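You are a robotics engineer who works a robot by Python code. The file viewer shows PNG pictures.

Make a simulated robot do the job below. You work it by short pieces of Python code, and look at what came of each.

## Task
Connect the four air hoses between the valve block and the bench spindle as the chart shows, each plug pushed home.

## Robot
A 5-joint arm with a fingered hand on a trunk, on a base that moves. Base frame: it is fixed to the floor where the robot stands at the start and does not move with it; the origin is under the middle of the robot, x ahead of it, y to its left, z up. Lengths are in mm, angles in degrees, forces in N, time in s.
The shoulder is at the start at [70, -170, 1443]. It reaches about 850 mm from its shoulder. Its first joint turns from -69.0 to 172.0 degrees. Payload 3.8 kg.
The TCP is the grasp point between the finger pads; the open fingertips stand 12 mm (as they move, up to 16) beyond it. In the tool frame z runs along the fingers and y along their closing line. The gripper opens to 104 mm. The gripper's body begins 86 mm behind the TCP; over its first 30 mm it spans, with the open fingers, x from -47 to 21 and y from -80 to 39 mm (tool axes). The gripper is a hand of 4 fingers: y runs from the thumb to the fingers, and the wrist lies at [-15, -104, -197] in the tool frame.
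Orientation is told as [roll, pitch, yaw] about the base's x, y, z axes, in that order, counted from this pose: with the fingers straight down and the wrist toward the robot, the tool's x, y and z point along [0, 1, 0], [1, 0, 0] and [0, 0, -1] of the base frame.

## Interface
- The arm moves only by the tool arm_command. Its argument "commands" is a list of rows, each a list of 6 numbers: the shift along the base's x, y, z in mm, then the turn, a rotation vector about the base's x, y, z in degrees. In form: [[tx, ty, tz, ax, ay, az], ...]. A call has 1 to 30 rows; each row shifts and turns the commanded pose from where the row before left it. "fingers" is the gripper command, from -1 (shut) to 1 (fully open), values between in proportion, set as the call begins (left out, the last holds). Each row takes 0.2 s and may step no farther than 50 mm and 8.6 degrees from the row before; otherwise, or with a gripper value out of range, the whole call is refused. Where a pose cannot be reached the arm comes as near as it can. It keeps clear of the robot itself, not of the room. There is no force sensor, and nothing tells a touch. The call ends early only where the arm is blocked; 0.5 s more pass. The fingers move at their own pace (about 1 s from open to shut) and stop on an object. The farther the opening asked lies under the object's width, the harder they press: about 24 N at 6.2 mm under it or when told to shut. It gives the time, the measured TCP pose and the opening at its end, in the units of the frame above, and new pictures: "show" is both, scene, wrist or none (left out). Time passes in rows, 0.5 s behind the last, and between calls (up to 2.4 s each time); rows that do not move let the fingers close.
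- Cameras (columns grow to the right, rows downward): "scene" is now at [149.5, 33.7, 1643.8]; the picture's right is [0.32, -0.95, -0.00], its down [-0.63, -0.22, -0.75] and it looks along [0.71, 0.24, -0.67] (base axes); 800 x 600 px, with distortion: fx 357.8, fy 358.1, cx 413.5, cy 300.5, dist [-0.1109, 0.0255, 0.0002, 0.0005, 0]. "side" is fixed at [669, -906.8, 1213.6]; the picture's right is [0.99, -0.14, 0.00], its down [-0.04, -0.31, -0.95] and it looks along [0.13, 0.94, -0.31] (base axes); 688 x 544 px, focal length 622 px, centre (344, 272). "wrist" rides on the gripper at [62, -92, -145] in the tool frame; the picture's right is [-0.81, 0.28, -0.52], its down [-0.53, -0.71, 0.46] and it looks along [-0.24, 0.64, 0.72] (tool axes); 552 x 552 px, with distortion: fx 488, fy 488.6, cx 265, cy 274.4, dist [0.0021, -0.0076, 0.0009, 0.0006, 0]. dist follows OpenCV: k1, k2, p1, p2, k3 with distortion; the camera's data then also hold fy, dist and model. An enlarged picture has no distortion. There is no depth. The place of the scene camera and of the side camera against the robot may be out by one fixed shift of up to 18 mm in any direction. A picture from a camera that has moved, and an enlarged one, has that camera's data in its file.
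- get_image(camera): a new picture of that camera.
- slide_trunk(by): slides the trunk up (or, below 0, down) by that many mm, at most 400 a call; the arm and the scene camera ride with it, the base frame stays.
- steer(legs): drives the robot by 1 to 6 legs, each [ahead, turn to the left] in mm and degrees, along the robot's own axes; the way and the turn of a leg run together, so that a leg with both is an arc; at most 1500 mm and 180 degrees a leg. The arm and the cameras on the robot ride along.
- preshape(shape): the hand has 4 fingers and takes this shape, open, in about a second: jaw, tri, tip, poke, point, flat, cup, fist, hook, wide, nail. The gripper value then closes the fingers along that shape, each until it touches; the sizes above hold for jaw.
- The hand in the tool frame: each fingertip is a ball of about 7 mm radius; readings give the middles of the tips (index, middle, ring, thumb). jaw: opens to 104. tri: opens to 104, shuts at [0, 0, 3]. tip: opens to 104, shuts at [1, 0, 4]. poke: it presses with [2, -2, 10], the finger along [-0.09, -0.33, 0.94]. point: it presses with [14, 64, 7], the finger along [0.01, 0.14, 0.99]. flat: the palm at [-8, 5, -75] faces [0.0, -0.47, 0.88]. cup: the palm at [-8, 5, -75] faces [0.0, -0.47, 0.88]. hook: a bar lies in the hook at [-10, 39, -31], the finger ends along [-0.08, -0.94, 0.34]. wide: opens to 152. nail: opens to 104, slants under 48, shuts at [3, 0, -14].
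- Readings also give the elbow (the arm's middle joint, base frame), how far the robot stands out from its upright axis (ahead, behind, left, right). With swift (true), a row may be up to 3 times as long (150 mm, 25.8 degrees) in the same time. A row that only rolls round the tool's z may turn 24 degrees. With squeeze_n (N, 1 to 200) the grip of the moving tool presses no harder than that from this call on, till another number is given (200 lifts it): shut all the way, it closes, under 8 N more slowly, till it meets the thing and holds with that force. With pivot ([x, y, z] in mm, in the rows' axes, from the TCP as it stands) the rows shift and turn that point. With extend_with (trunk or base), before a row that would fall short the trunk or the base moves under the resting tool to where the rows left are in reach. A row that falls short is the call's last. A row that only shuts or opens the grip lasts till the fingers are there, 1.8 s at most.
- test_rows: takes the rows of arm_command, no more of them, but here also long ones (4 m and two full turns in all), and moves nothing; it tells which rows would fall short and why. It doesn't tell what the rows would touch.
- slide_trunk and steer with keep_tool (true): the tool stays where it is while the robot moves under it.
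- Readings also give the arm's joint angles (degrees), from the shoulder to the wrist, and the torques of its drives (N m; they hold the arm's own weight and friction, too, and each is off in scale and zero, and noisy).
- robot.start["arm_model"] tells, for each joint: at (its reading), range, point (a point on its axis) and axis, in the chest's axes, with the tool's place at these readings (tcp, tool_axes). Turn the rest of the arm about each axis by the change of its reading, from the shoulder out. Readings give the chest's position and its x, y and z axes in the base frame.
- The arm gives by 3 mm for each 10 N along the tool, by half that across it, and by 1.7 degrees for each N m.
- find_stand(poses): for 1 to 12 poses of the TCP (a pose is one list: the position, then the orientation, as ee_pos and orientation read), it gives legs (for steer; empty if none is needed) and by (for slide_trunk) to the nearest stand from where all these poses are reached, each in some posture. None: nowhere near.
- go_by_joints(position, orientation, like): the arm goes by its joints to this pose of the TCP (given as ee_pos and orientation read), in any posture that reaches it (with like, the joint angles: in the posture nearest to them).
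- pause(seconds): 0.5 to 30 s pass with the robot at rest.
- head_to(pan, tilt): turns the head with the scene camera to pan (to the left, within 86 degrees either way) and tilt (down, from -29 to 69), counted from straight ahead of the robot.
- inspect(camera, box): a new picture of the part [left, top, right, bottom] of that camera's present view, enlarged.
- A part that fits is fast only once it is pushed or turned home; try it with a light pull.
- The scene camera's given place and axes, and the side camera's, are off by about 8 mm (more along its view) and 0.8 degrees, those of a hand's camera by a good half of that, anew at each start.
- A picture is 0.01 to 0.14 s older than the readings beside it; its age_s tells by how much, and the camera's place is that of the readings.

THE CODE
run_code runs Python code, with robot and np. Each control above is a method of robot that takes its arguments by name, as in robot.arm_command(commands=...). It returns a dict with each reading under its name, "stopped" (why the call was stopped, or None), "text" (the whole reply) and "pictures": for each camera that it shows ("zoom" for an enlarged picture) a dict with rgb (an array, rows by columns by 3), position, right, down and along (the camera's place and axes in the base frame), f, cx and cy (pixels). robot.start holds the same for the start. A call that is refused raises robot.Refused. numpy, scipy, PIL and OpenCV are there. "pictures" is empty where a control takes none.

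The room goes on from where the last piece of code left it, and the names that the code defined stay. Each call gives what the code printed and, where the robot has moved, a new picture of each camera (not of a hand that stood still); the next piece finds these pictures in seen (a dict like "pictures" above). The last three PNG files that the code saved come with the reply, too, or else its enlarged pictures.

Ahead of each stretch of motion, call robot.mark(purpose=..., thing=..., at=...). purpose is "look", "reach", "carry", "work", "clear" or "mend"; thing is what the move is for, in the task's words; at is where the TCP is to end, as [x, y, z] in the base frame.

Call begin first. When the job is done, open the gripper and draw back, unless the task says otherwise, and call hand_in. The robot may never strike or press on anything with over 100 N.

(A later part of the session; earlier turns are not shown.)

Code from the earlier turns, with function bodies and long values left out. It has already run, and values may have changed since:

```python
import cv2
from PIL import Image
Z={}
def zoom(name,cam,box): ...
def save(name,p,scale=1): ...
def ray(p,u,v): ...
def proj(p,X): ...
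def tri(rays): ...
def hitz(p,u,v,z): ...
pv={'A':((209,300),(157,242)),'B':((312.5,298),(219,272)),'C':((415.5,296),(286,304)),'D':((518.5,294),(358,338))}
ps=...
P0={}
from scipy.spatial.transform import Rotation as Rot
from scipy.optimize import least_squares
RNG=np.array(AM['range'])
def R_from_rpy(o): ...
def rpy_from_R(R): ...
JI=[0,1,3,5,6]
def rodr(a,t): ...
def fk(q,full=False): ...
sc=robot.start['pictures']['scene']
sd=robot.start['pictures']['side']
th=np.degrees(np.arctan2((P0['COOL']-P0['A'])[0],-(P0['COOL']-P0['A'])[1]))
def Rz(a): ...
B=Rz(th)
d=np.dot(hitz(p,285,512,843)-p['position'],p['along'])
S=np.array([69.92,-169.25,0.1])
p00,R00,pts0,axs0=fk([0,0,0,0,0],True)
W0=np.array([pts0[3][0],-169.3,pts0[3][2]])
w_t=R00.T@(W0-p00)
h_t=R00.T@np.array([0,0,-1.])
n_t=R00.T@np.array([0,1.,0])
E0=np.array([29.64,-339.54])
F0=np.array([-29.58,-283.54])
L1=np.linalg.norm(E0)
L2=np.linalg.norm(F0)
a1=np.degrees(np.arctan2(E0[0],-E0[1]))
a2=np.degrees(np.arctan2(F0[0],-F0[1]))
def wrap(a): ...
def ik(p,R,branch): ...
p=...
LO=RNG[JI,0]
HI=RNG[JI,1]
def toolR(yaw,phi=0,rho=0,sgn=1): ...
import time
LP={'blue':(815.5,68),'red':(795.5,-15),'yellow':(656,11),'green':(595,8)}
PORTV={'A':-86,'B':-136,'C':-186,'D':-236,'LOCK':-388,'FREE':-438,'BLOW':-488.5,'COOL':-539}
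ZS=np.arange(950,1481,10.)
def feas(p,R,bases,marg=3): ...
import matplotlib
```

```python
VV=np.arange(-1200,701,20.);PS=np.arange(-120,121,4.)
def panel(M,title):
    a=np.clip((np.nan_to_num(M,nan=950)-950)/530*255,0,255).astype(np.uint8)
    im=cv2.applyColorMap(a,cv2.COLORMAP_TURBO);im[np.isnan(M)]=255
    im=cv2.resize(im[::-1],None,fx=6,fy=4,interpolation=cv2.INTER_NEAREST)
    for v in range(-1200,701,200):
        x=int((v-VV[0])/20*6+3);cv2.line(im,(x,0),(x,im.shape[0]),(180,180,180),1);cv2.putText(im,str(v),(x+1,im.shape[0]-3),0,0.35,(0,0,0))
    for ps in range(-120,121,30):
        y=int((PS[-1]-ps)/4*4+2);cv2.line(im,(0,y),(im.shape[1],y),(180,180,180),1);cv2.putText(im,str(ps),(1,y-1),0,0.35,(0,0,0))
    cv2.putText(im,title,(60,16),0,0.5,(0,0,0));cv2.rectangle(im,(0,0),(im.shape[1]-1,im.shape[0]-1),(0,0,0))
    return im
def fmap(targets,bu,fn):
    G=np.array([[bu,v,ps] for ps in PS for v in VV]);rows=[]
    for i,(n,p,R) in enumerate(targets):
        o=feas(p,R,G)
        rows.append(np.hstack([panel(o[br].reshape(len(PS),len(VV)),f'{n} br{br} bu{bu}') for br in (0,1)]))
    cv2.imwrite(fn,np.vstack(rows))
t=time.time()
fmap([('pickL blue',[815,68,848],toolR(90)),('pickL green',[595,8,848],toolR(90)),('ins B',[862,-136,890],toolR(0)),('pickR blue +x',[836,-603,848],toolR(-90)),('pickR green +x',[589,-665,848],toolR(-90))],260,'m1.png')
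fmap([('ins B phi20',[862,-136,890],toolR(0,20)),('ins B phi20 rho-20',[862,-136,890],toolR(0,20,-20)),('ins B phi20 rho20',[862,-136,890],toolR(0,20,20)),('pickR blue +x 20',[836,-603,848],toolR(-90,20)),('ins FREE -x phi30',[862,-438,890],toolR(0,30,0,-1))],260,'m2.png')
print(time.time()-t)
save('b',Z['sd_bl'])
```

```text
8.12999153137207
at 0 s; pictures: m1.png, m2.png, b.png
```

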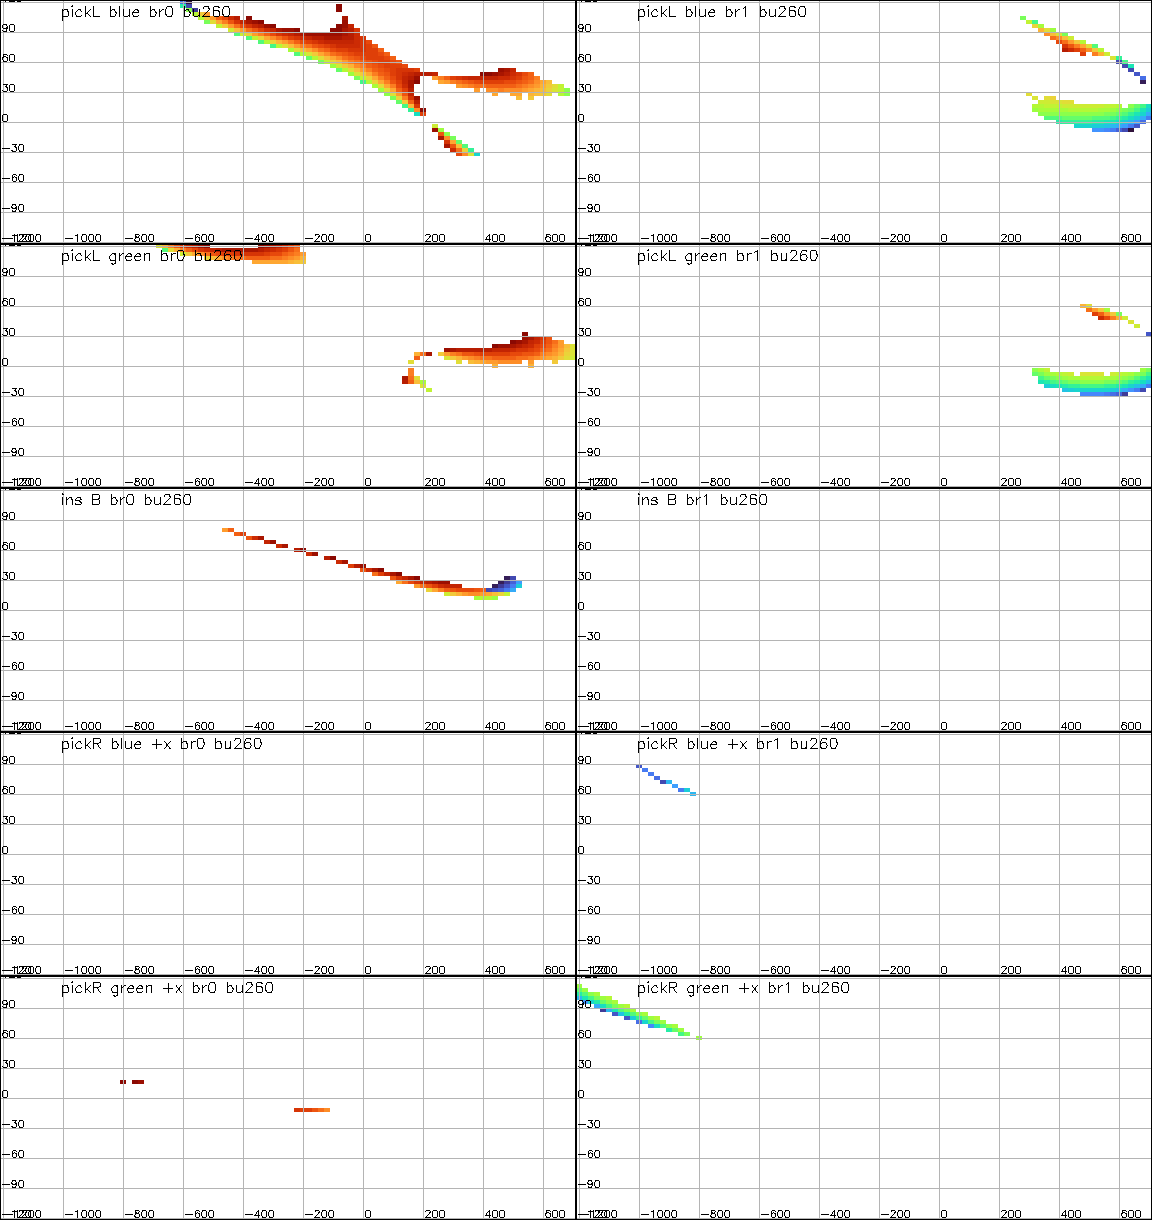

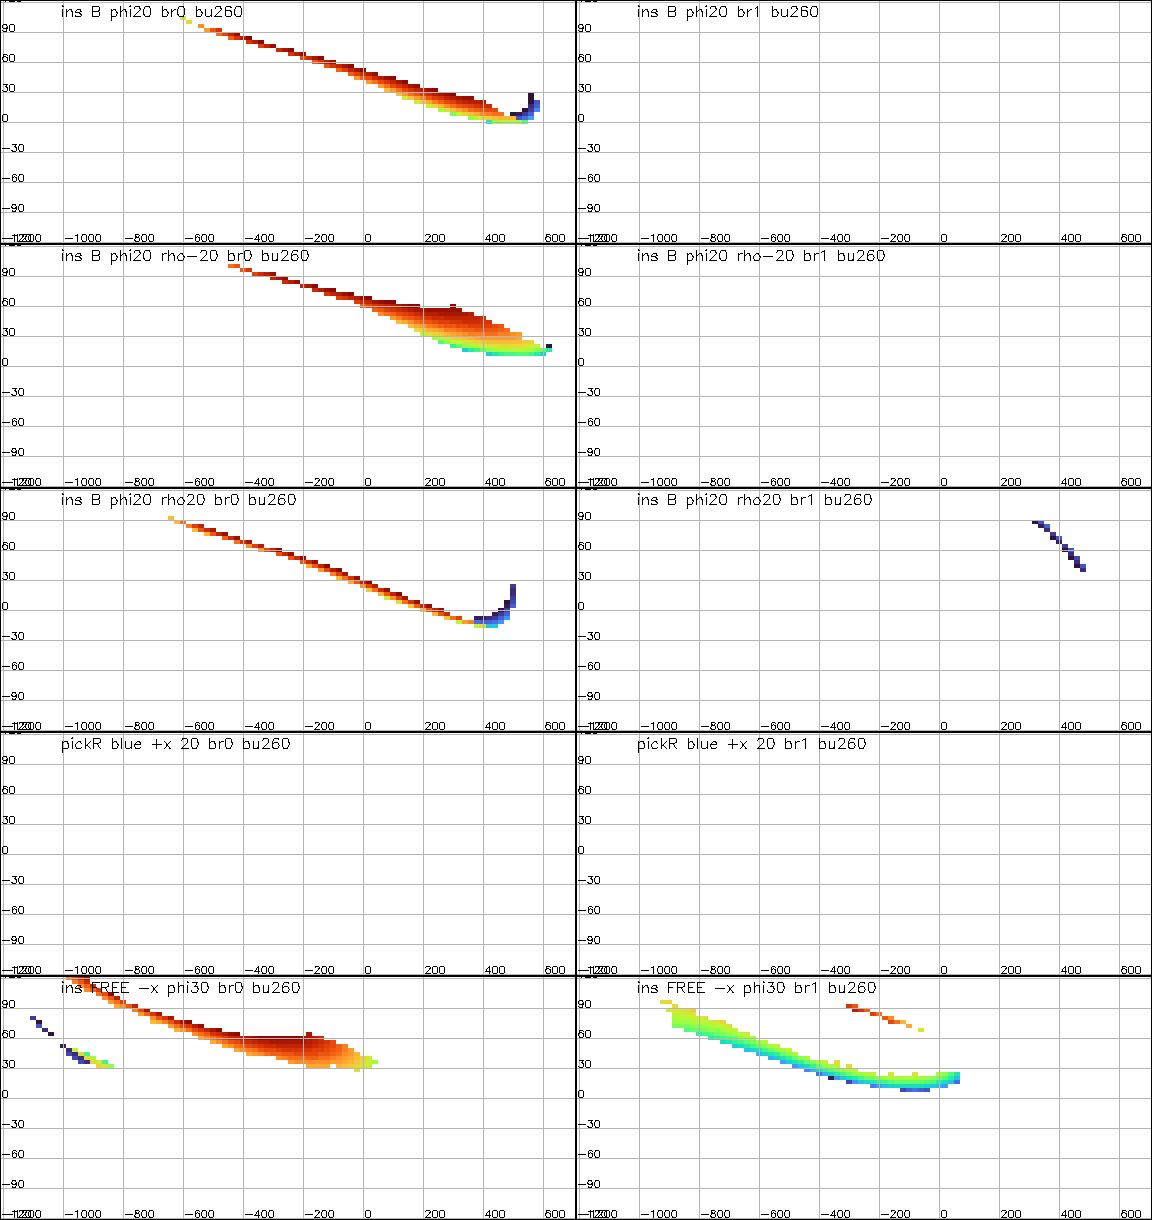

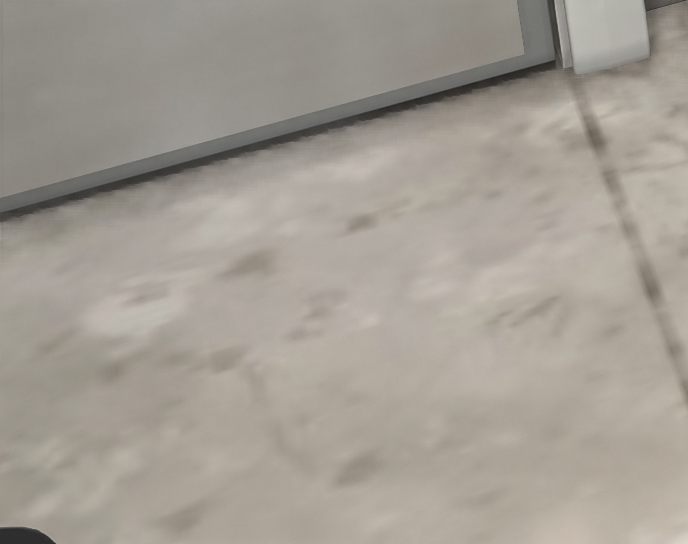

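```python
robot.mark(purpose='look',thing='room for the base at the bench',at=[570.5,-434.3,1153.7])
r=robot.head_to(pan=0,tilt=69);print(r['text'])
p=r['pictures']['scene'];Z['down']=p;print({k:v for k,v in p.items() if k!='rgb'})
```

```text
time_s: 1.3
ee_pos: [570.5, -434.3, 1153.7]
orientation: [0.0, 0.0, 0.1]
width: 103.7
shape: jaw
fingertips: [[6.3, 58.0, 3.0], [-10.8, 58.6, 4.1], [-28.3, 59.5, -0.7], [0.3, -58.5, 2.0]]
joint angles: [-53.0, 132.9, 0.0, 87.5, 0.0, 2.5, 132.9]
joint torques: [14.37, 6.92, -0.34, -2.63, 0.12, -0.46, -0.01]
elbow: [273.2, -419.2, 1557.1]
trunk travel left (down, up): [-895.0, 45.0]
robot x, y, heading: [4.6, -2.3, 0.0]
stands out: [646.0, 272.0, 309.0, 507.0]
chest position: [1.2, -0.4, 1442.7]
chest axes: [[1.0, 0.0, -0.0001], [0.0, 1.0, 0.0002], [0.0001, -0.0002, 1.0]]
head pan, tilt: [0.1, 68.6]
{'position': array([ 116.5,   -0.3, 1602.7]), 'right': array([ 0., -1., -0.]), 'down': array([-0.93, -0.  , -0.36]), 'along': array([ 0.36,  0.  , -0.93]), 'f': 357.8, 'cx': 413.5, 'cy': 300.5, 'fy': 358.1, 'dist': array([-0.11,  0.03,  0.  ,  0.  ,  0.  ]), 'model': 'radial', 'age_s': 0.116}
at 1 s; pictures: scene, wrist, side
```

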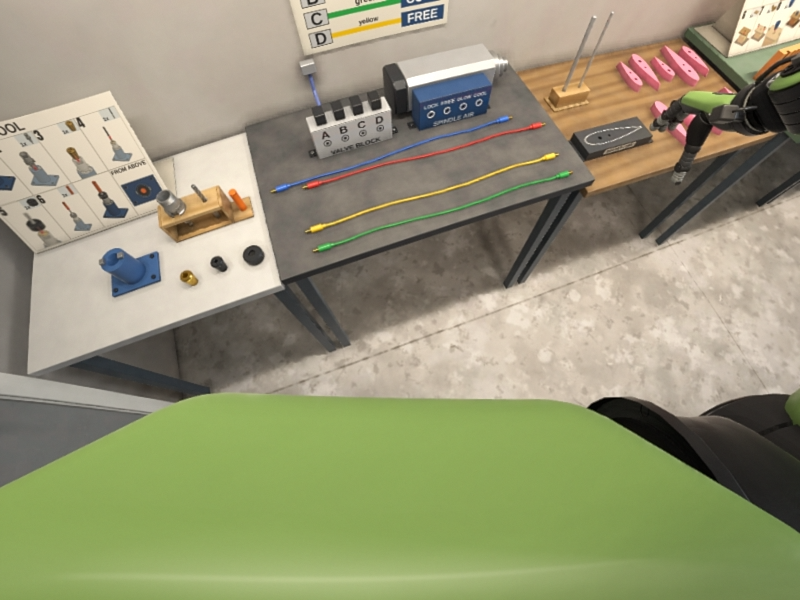

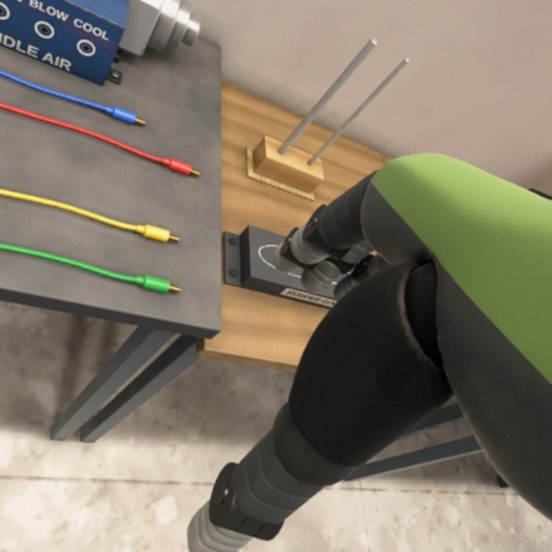

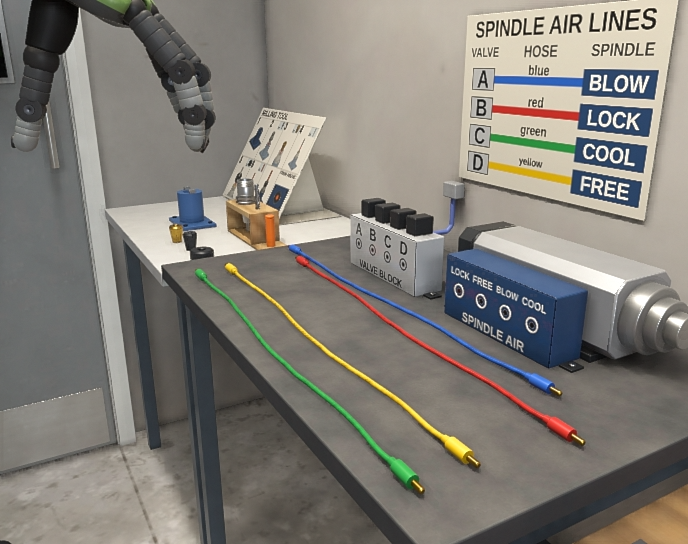

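```python
zoom('hand_jaw','side',[0,0,230,182])
robot.mark(purpose='reach',thing='blue hose plug',at=[735,360,900])
r=robot.preshape(shape='tri');print(r['text'])
zoom('hand_tri','side',[0,0,230,182])
zoom('hand_tri2','scene',[630,60,790,200]);
```

```text
time_s: 2.2
ee_pos: [570.4, -434.3, 1153.7]
orientation: [0.0, 0.0, 0.1]
width: 102.0
shape: tri
fingertips: [[9.5, 57.2, 2.6], [-9.1, 59.4, 4.7], [-25.0, -8.3, -51.3], [0.3, -58.5, 2.0]]
joint angles: [-53.0, 132.9, 0.0, 87.5, 0.0, 2.5, 132.9]
joint torques: [14.25, 7.04, -0.29, -2.64, 0.14, -0.41, -0.02]
elbow: [271.8, -418.9, 1556.9]
trunk travel left (down, up): [-895.0, 45.0]
robot x, y, heading: [4.6, -2.3, 0.0]
stands out: [645.0, 272.0, 309.0, 507.0]
chest position: [1.1, -0.4, 1442.7]
chest axes: [[1.0, 0.0, 0.0], [0.0, 1.0, 0.0003], [0.0, -0.0003, 1.0]]
head pan, tilt: [0.1, 68.7]
at 2 s; pictures: scene, wrist, side, 029_zoom.png, 031_zoom.png, 032_zoom.png
```

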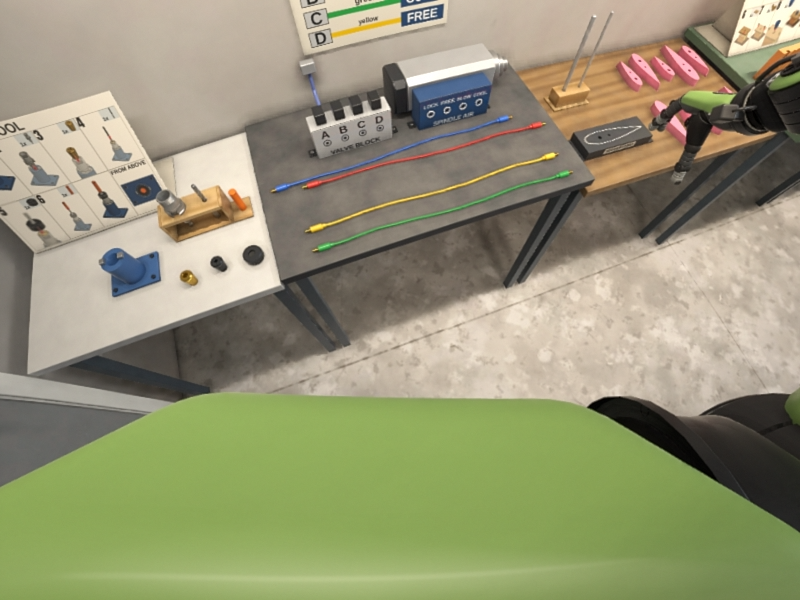

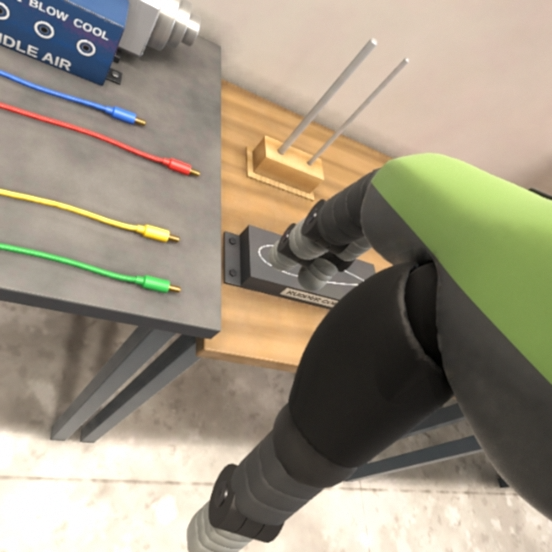

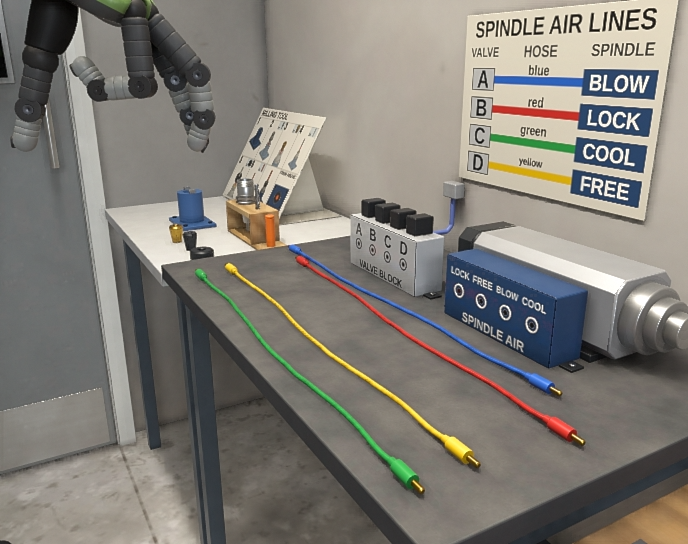

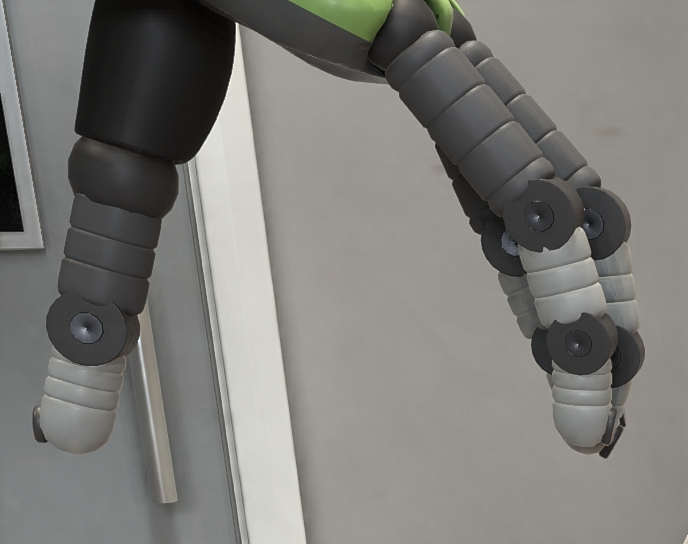

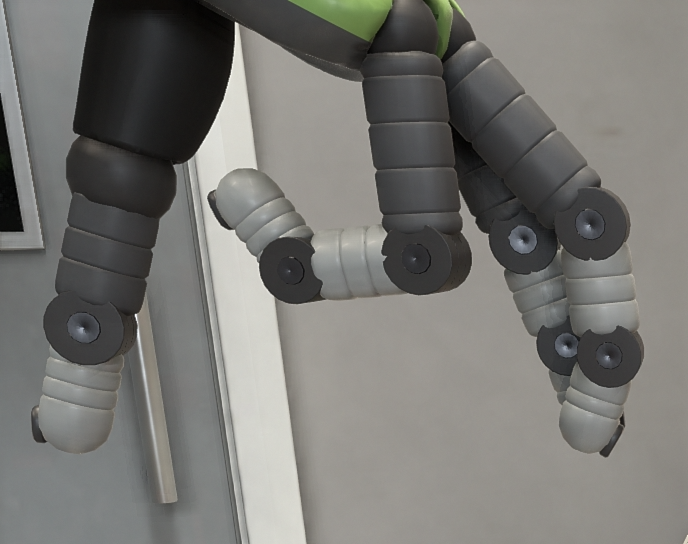

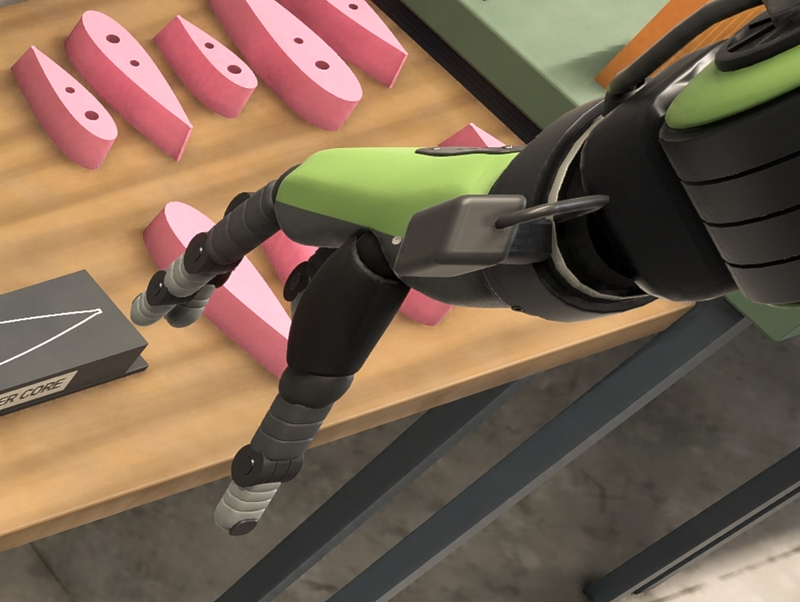

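```python
ZS=np.arange(1050,1481,20.)
VV=np.arange(-1200,701,20.);PS=np.arange(-120,121,4.)
def feas2(p,Rs,bases,marg=3,j7lim=(-100,170)):
    """feasible if the residual changes sign over the (trunk, orientation) set; returns a score per branch"""
    c,s=np.cos(np.radians(bases[:,2])),np.sin(np.radians(bases[:,2]))
    Rb=np.zeros((len(bases),3,3));Rb[:,0,0]=c;Rb[:,0,1]=s;Rb[:,1,0]=-s;Rb[:,1,1]=c;Rb[:,2,2]=1
    d=np.array(p)[None,:]-np.c_[bases[:,:2],np.zeros(len(bases))]
    pl=np.einsum('nij,nj->ni',Rb,d)
    P=pl[:,None,:]-np.stack([0*ZS,0*ZS,ZS],1)[None]
    out=[]
    for br in (0,1):
        best=np.full(len(bases),np.nan)
        for cost,R in Rs:
            RR=np.broadcast_to((Rb@R)[:,None],(len(bases),len(ZS),3,3))
            q,res=ik(P,RR,br)
            with np.errstate(invalid='ignore'):
                ok=((q>LO+marg)&(q<HI-marg)).all(-1)&(q[...,2]>18)&(q[...,4]>j7lim[0])
                x=(ok&(np.abs(res)<3)).any(1)
            best=np.where(x,np.fmin(best,cost),best)
        out.append(best)
    return out
def fmap2(targets,fn):
    rows=[]
    for (n,p,Rs,bu) in targets:
        G=np.array([[bu,v,ps] for ps in PS for v in VV])
        o=feas2(p,Rs,G)
        rows.append(np.hstack([panel(950+o[br].reshape(len(PS),len(VV))/30*530,f'{n} br{br} bu{bu}') for br in (0,1)]))
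    cv2.imwrite(fn,np.vstack(rows))
RsR=[(abs(d),toolR(-90+d,10,rho)) for d in (-20,-10,0,10,20,30) for rho in (-6,0,6)]
t=time.time()
fmap2([('R blue',[836,-603,848],RsR,260),('R blue',[836,-603,848],RsR,340),('R red',[778,-686,848],RsR,260),('R green',[589,-665,848],RsR,260),
  ('ins BLOW',[864,-488,888],[(abs(r-20),toolR(0,10,r)) for r in range(-5,50,5)],260)],'m1.png')
print(time.time()-t)
```

```text
22.210797786712646
at 2 s; pictures: m1.png
```

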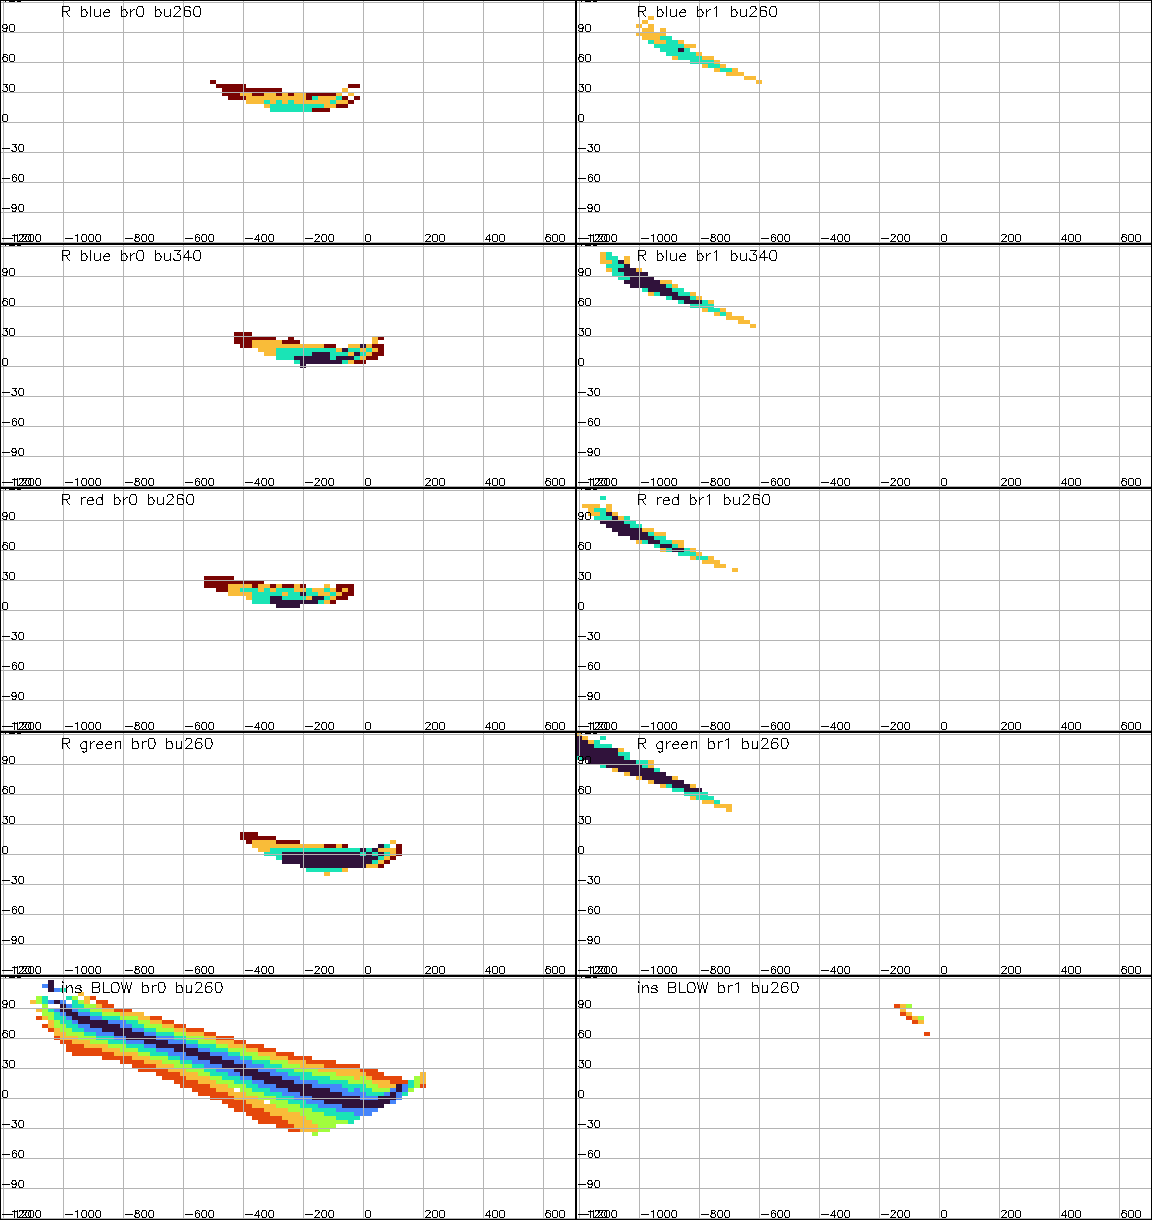

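```python
VV=np.arange(-1200,701,20.);PS=np.arange(-120,121,4.)
RsL=[(abs(d),toolR(90+d,10,rho)) for d in (-20,-10,0,10,20) for rho in (-6,0,6)]
RsI=[(abs(r-20),toolR(0,10,r)) for r in range(-5,50,5)]
fmap2([('L blue',[815,68,848],RsL,250),('L red',[795,-15,848],RsL,250),('L green',[595,8,848],RsL,250),
  ('ins A',[864,-86,888],RsI,250),('ins D',[864,-236,888],RsI,250)],'m1.png')
```

```text
at 2 s; pictures: m1.png
```

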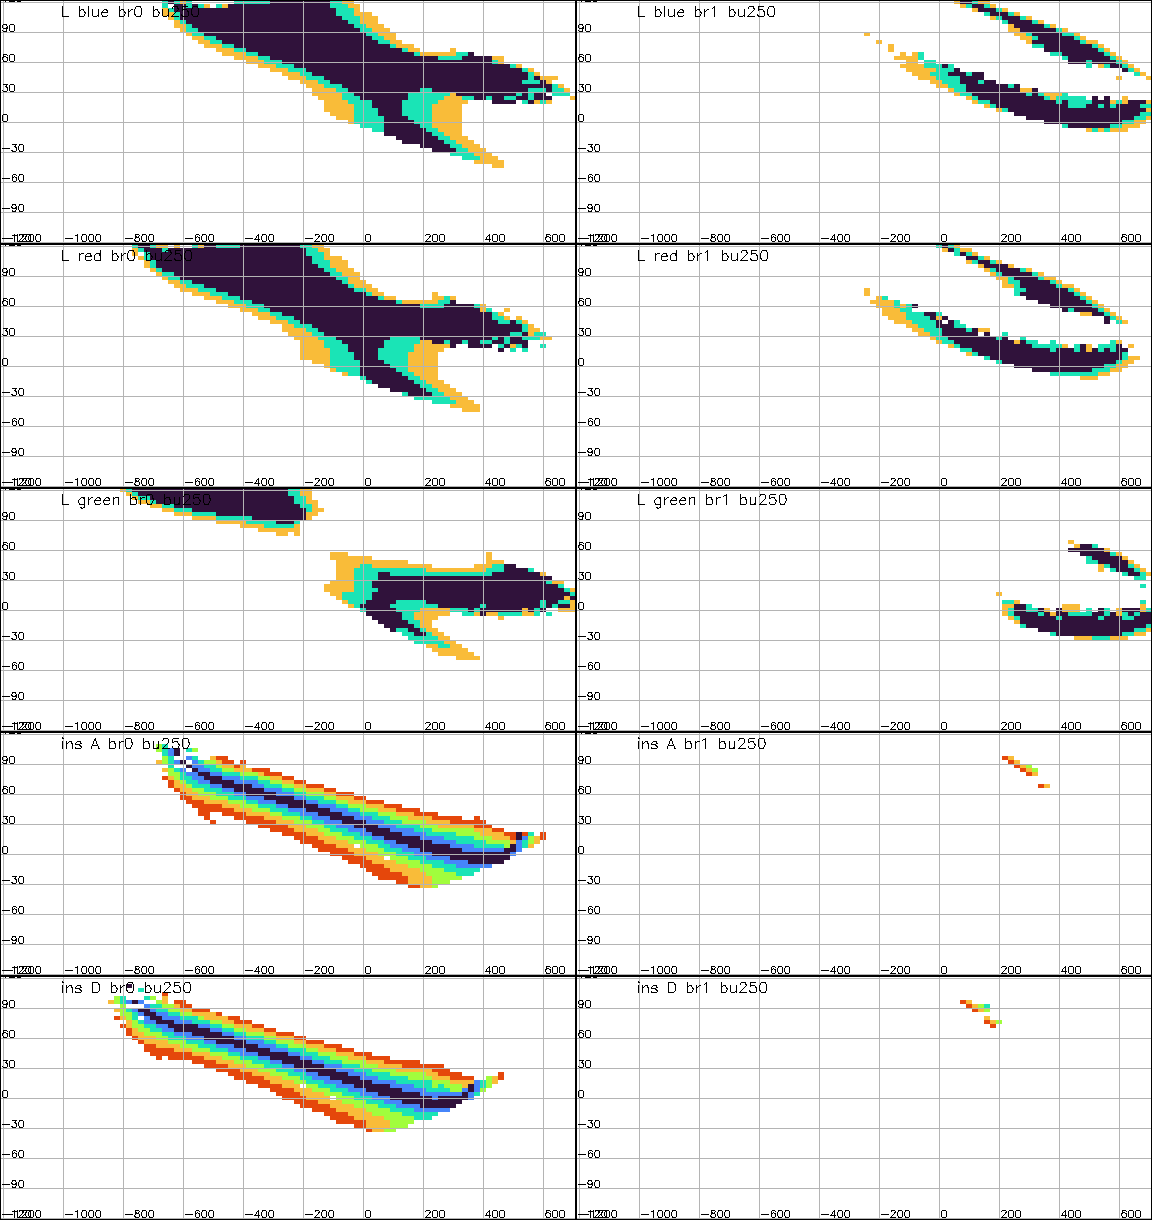

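```python
def ikb(p,R,st,br=0):
    Rb=Rz(st[2]).T
    q,res=ik(Rb@(np.array(p,float)-np.array([st[0],st[1],st[3]])),Rb@R,br)
    return q,float(res)
def solve_pick(p,yaw,st,phi0=10,w=(8,3,3)):
    def f(x):
        q,res=ikb(p,toolR(yaw+x[0],phi0+x[1],x[2]),st)
        if not np.isfinite(res): return np.ones(4)*1e3
        return np.r_[x/np.array(w),res*30]
    s=least_squares(f,np.zeros(3));x=s.x
    q,res=ikb(p,toolR(yaw+x[0],phi0+x[1],x[2]),st)
    return np.array([x[0],phi0+x[1],x[2]]),q,res,2*s.cost
def solve_ins(p,phi,st,r0=20):
    def f(x):
        q,res=ikb(p,toolR(0,phi,x[0]),st)
        return [res if np.isfinite(res) else 1e3]
    s=least_squares(f,[r0]);q,res=ikb(p,toolR(0,phi,s.x[0]),st)
    return s.x[0],q,res
def limcost(q):
    if not np.isfinite(q).all(): return 1e3
    return (np.maximum(0,LO+np.array([5,12,25,8,8])-q)**2).sum()/9+(np.maximum(0,q-(HI-8))**2).sum()/9
def costL(st,show=False):
    c=0
    for (k,(u,v)),port in zip(LP.items(),'ABCD'):
        x,q,res,cc=solve_pick([u,v,848],90,st);c+=cc+limcost(q)
        r1,q1,e1=solve_ins([835,PORTV[port],888],x[1],st);r2,q2,e2=solve_ins([868,PORTV[port],888],x[1],st)
        c+=((r2-22)/15)**2+((r2-r1)/3)**2+limcost(q1)+limcost(q2)+e1**2+e2**2
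        if show: print(k,x,q,'| ins',round(r1,1),round(r2,1),q2)
    return c
from scipy.optimize import minimize
t=time.time()
for bu in (210,250):
    s=minimize(lambda x:costL([bu,x[0]*10,x[1],x[2]*10]),[7,15,138],method='Nelder-Mead',options=dict(maxfev=90,initial_simplex=[[7,15,138],[11,15,138],[7,22,138],[7,15,133]]))
    st=[bu,s.x[0]*10,s.x[1],s.x[2]*10];print(np.array(st),s.fun);costL(st,True)
print(time.time()-t)
```

```text
[ 210.     43.85   13.93 1411.87] 1.9601147638890501
blue [ 3.11 10.6   0.11] [ 17.99  -1.95  65.99 -45.86  14.33] | ins 28.6 29.1 [ 33.54  11.28  52.67 -79.45 104.04]
red [-5.02  9.08 -0.36] [ 10.     5.03  76.94 -48.97  22.79] | ins 24.4 25.5 [ 34.06  15.11  50.52 -79.38 100.74]
yellow [ 1.35 10.26  0.05] [-11.82  -0.74 100.91 -50.95  15.61] | ins 20.6 22.1 [ 32.8   18.93  50.45 -77.44  99.53]
green [ 2.47 10.48  0.07] [-21.76  -2.66 108.31 -48.42  13.13] | ins 16.9 18.8 [ 32.97  22.6   47.47 -74.58  97.47]
[ 250.     54.68   13.66 1466.39] 1.48425840136279
blue [ 2.95 10.57  0.1 ] [ 13.03  -2.06  61.66 -36.57  14.03] | ins 28.4 28.8 [ 26.56  11.03  53.29 -73.25 105.05]
red [-4.67  9.15 -0.33] [  5.09   4.77  71.88 -38.96  22.58] | ins 24.2 25.0 [ 27.01  14.8   51.18 -73.17 102.24]
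yellow [ 1.14 10.22  0.04] [-16.45  -0.82  93.37 -38.79  15.45] | ins 20.4 21.5 [ 26.01  18.54  50.42 -70.98 101.32]
green [ 1.98 10.38  0.06] [-25.87  -2.55  99.36 -35.36  13.26] | ins 16.7 18.2 [ 26.41  22.12  46.89 -67.93  99.54]
10.22663426399231
at 2 s; pictures: none, as the robot has not moved
```

```python
VIEWS={}
def keep(name,pics,rd):
    for c,p in pics.items(): 
        p=dict(p);p['rd']={k:rd[k] for k in ('ee_pos','orientation','chest position','chest axes','joint angles','fingertips','head pan, tilt','robot x, y, heading','width') if k in rd};VIEWS[name+'_'+c]=p
keep('s0',robot.start['pictures'],robot.start)
keep('s1',seen,r)
def brief(r):
    for k in ('stopped','time_s','ee_pos','orientation','width','fingertips','joint angles','joint torques','robot x, y, heading','chest position','stands out'):
        print(k,':',r.get(k))
    t=r['text'].split('\n')
    for l in t:
        if 'short' in l or 'block' in l or 'bump' in l: print('!!',l)
robot.mark(purpose='reach',thing='blue hose, left plug',at=[float(x) for x in B@[815,68,900]])
r=robot.steer(legs=[[0,31.3],[235,4]]);print(r['text']);LAST=r
```

```text
time_s: 5.6
ee_pos: [910.6, 100.8, 1153.5]
orientation: [-0.1, -0.1, 35.3]
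width: 102.0
shape: tri
fingertips: [[9.5, 57.2, 2.6], [-9.1, 59.4, 4.7], [-25.5, -7.5, -56.6], [-0.3, -59.9, 2.8]]
joint angles: [-53.1, 132.9, 0.0, 87.5, 0.0, 2.5, 132.9]
joint torques: [14.47, 6.91, -0.38, -2.4, 0.13, -0.55, -0.05]
elbow: [658.8, -54.8, 1559.0]
trunk travel left (down, up): [-895.0, 45.0]
robot x, y, heading: [196.7, 129.0, 35.3]
stands out: [643.0, 272.0, 309.0, 507.0]
chest position: [194.1, 126.4, 1442.9]
chest axes: [[0.8173, 0.5762, 0.0025], [-0.5762, 0.8173, 0.0002], [-0.0019, -0.0016, 1.0]]
head pan, tilt: [0.1, 68.7]
at 6 s; pictures: scene, wrist, side
```

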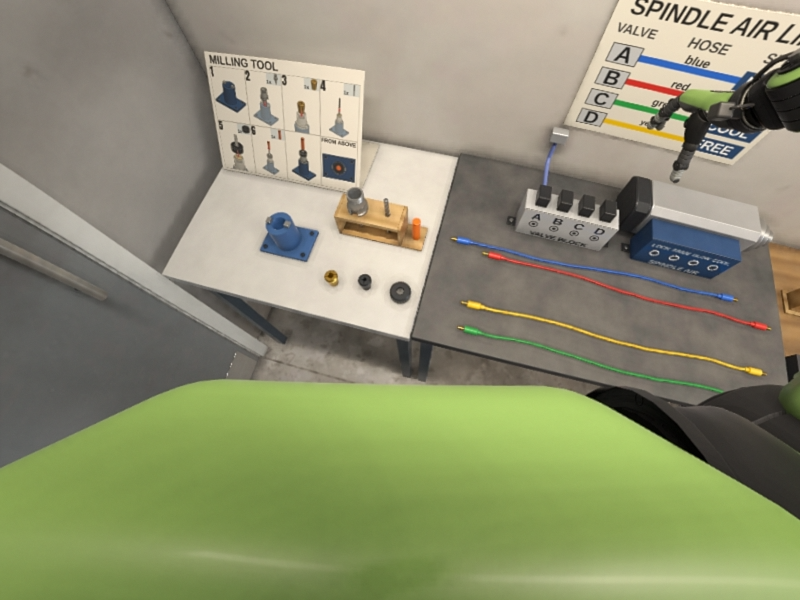

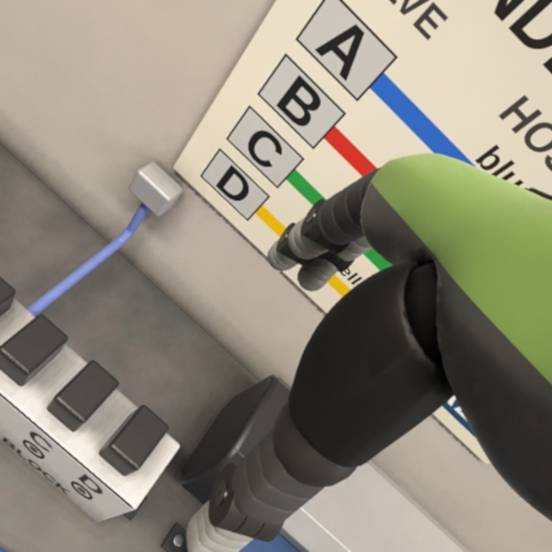

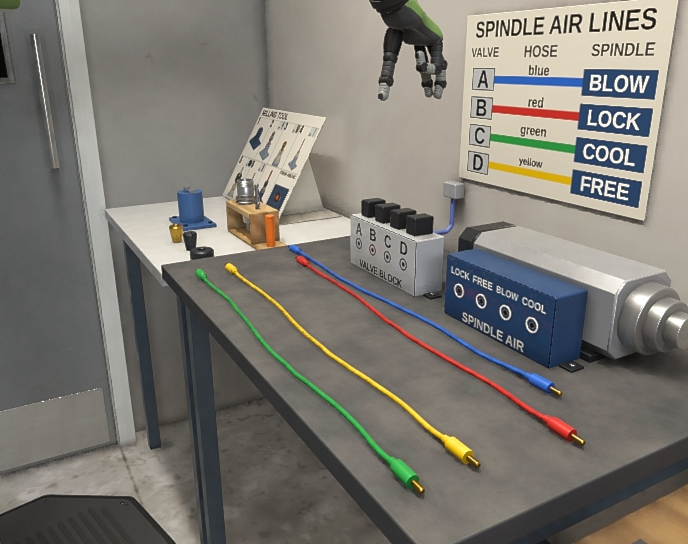

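```python
keep('s2',seen,LAST)
def zk(name,cam,box):
    p=zoom(name,cam,box);p['rd']={k:LAST[k] for k in ('ee_pos','orientation','chest position','chest axes','joint angles','fingertips','head pan, tilt','robot x, y, heading','width') if k in LAST};p['cam']=cam;return p
zk('s2_v','scene',[500,170,633,270]);zk('s2_l','scene',[425,225,578,340]);zk('s2_s','scene',[620,220,790,348]);
```

```text
at 6 s; pictures: 036_zoom.png, 037_zoom.png, 038_zoom.png
```

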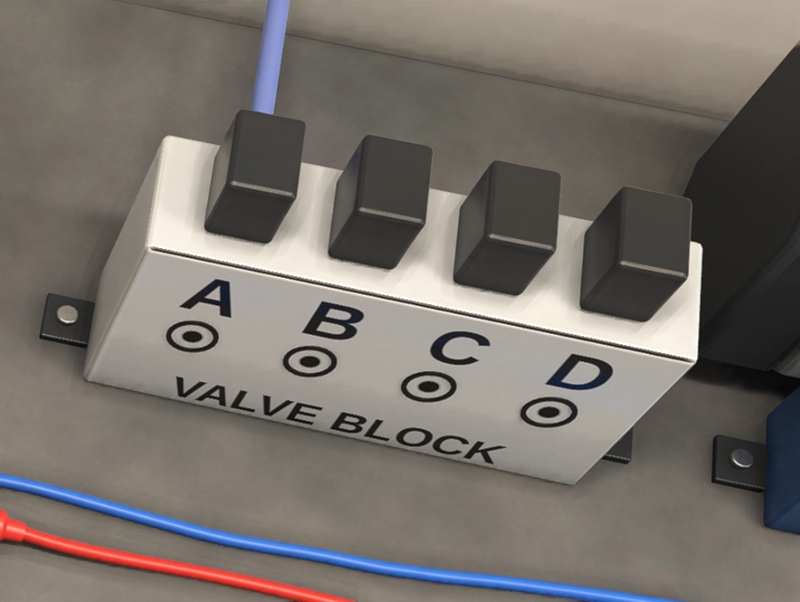

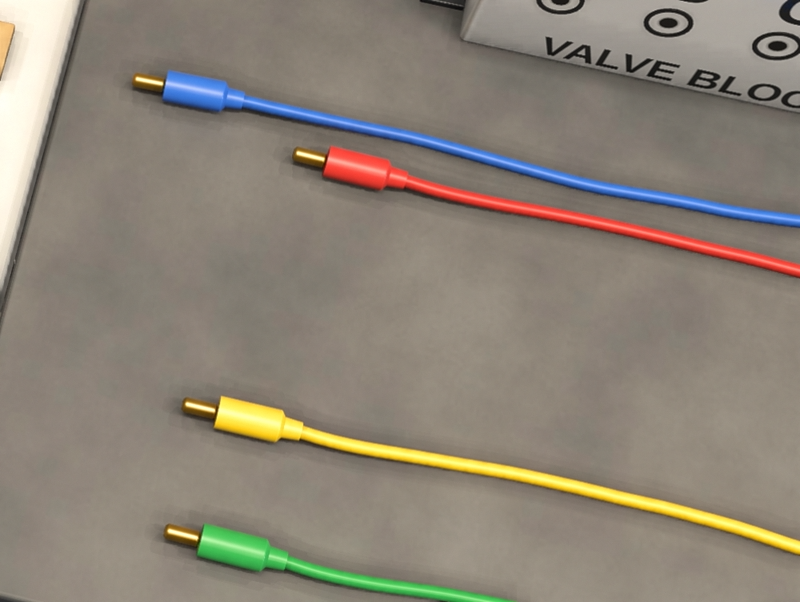

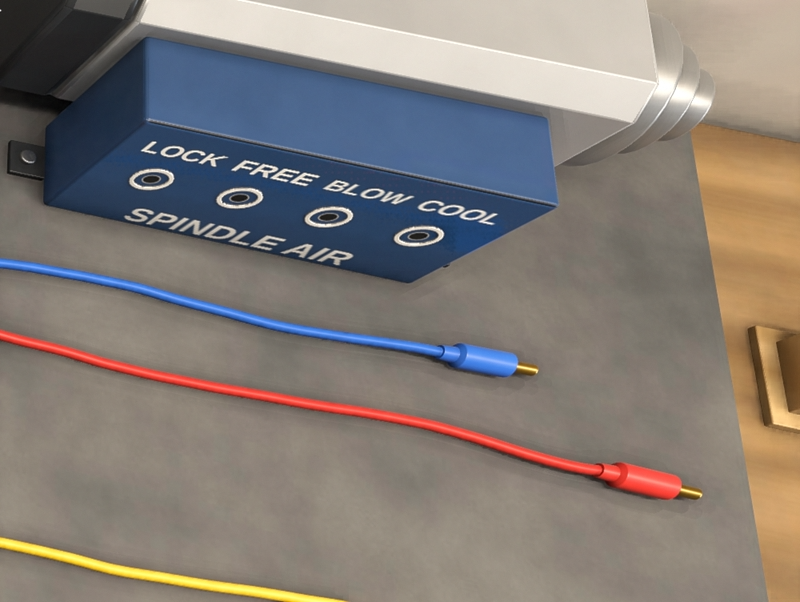

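```python
zk('s2_w','wrist',[0,380,172,552]);zk('s2_h','side',[355,20,470,111]);zk('s2_w2','wrist',[120,100,330,310]);
```

```text
at 6 s; pictures: 039_zoom.png, 040_zoom.png, 041_zoom.png
```

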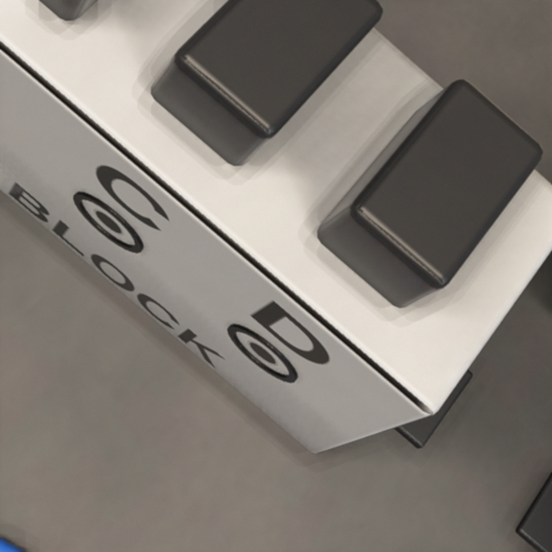

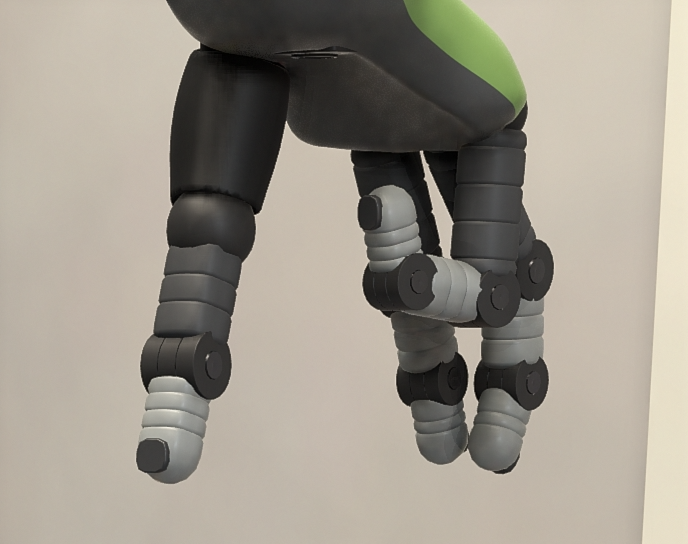

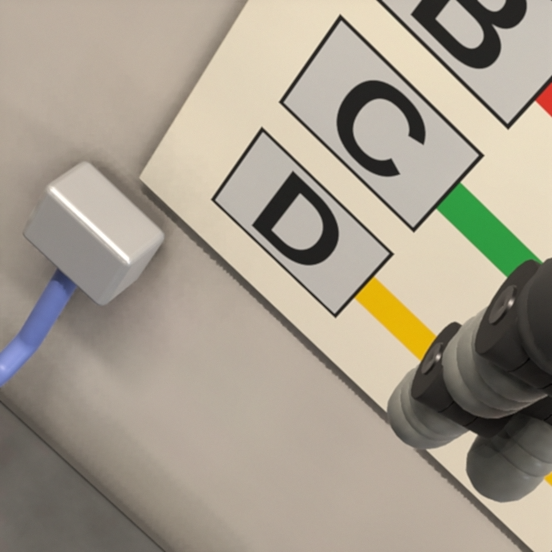

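```python
def RD_of(rd): return {k:rd[k] for k in ('ee_pos','orientation','chest position','chest axes','joint angles','fingertips','head pan, tilt','robot x, y, heading','width') if k in rd}
for n,p in Z.items():
    if 'cam' not in p:
        p['cam']='scene' if n.startswith('sc_') or n in('down','hand_tri2') else 'wrist' if n.startswith('wr') else 'side'
        p['rd']=VIEWS['s1_scene']['rd'] if n in('hand_tri','hand_tri2','down') else RD_of(robot.start)
for n,p in VIEWS.items():
    p['cam']=n.split('_')[-1];Z[n]=p
def ring(name,u,v,rad,bright=False):
    im=Z[name]['rgb'];k=4
    x0,y0=int(max(0,u-rad)),int(max(0,v-rad));c=im[y0:int(v+rad),x0:int(u+rad),0].astype(np.float32)
    c=cv2.resize(c,None,fx=k,fy=k,interpolation=cv2.INTER_CUBIC)
    bg=np.median(c);ex=np.percentile(c,98 if bright else 2)
    m=((c>(bg+ex)/2) if bright else (c<(bg+ex)/2)).astype(np.uint8)
    cs,_=cv2.findContours(m,cv2.RETR_LIST,cv2.CHAIN_APPROX_NONE);out=[]
    for cc in cs:
        if len(cc)<30: continue
        (ex_,ey),(a,b),ang=cv2.fitEllipse(cc);X=(ex_+.5)/k-.5+x0;Y=(ey+.5)/k-.5+y0
        if np.hypot(X-u,Y-v)<4 and abs(cv2.contourArea(cc)/(np.pi*a*b/4)-1)<0.05: out.append((X,Y,a/k,b/k))
    return np.array(out)
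OBS=[]
def addport(name,k,u,v,rad):
    o=ring(name,u,v,rad,k not in 'ABCD')
    if len(o): u2,v2=o[:,:2].mean(0)
    else: u2,v2=u,v
    OBS.append((name,k,u2,v2,0.7));print(name,k,len(o),round(u2-u,1),round(v2-v,1),o[:,3] if len(o) else '')
for k,(a,b) in pv.items(): addport('sc_v',k,*a,30);addport('sd_v',k,*b,32)
for k,(a,b) in ps.items(): addport('sc_s',k,*a,30);addport('sd_s',k,*b,42)
for k,a in dict(A=(192,336.5),B=(310,361.5),C=(429,386.5),D=(549,412)).items(): addport('s2_v',k,*a,36)
for k,a in dict(LOCK=(151,179.5),FREE=(239.5,198),BLOW=(329,217),COOL=(419,236.5)).items(): addport('s2_s',k,*a,32)
for k,a in dict(C=(108.5,221),D=(262.5,353)).items(): addport('s2_w',k,*a,42)
for k,a in dict(BLOW=(44,29),COOL=(86,47)).items(): addport('s0_wrist',k,*a,15)
zk('s2_c','side',[455,110,545,181]);zk('s2_c2','scene',[560,60,680,150]);
```

```text
sc_v A 3 -0.3 0.3 [16.58 35.76 44.19]
sd_v A 3 -0.2 0.0 [18.56 40.21 50.66]
sc_v B 3 -0.4 0.2 [16.52 35.85 44.1 ]
sd_v B 3 -0.1 -0.6 [18.92 41.63 52.51]
sc_v C 3 -0.4 -0.0 [16.5  35.76 44.25]
sd_v C 3 -0.2 -1.1 [19.84 43.44 54.33]
sc_v D 3 -0.6 -0.2 [16.61 36.   44.46]
sd_v D 3 -0.3 -1.0 [20.79 44.62 56.83]
sc_s LOCK 2 -0.1 0.3 [33.83 42.91]
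sd_s LOCK 2 -0.9 -0.1 [47.02 59.4 ]
sc_s FREE 2 -0.2 -0.2 [34.21 43.25]
sd_s FREE 4 -0.5 -0.2 [23.92 25.95 49.18 62.31]
sc_s BLOW 2 0.1 -0.6 [34.42 43.7 ]
sd_s BLOW 4 -0.1 -0.4 [25.29 27.28 51.74 65.4 ]
sc_s COOL 2 -0.0 -0.6 [34.86 44.1 ]
sd_s COOL 4 -0.3 0.1 [26.74 28.8  54.78 69.09]
s2_v A 3 -0.2 -0.4 [19.53 42.   52.47]
s2_v B 3 -0.6 -0.3 [19.94 42.98 54.07]
s2_v C 3 -0.8 -0.1 [20.57 44.44 55.6 ]
s2_v D 3 -0.6 -0.1 [21.12 45.77 57.39]
s2_s LOCK 2 0.4 -0.6 [35.21 44.84]
s2_s FREE 2 -0.0 -0.3 [36.91 46.84]
s2_s BLOW 2 -0.3 -0.4 [38.12 48.36]
s2_s COOL 2 -0.1 -0.7 [39.57 50.05]
s2_w C 3 -0.5 0.8 [32.12 67.28 89.62]
s2_w D 3 -0.4 -0.2 [31.34 66.18 88.02]
s0_wrist BLOW 2 -0.2 0.3 [15.37 21.37]
s0_wrist COOL 2 -0.4 0.3 [14.31 19.72]
at 6 s; pictures: 042_zoom.png, 043_zoom.png
```

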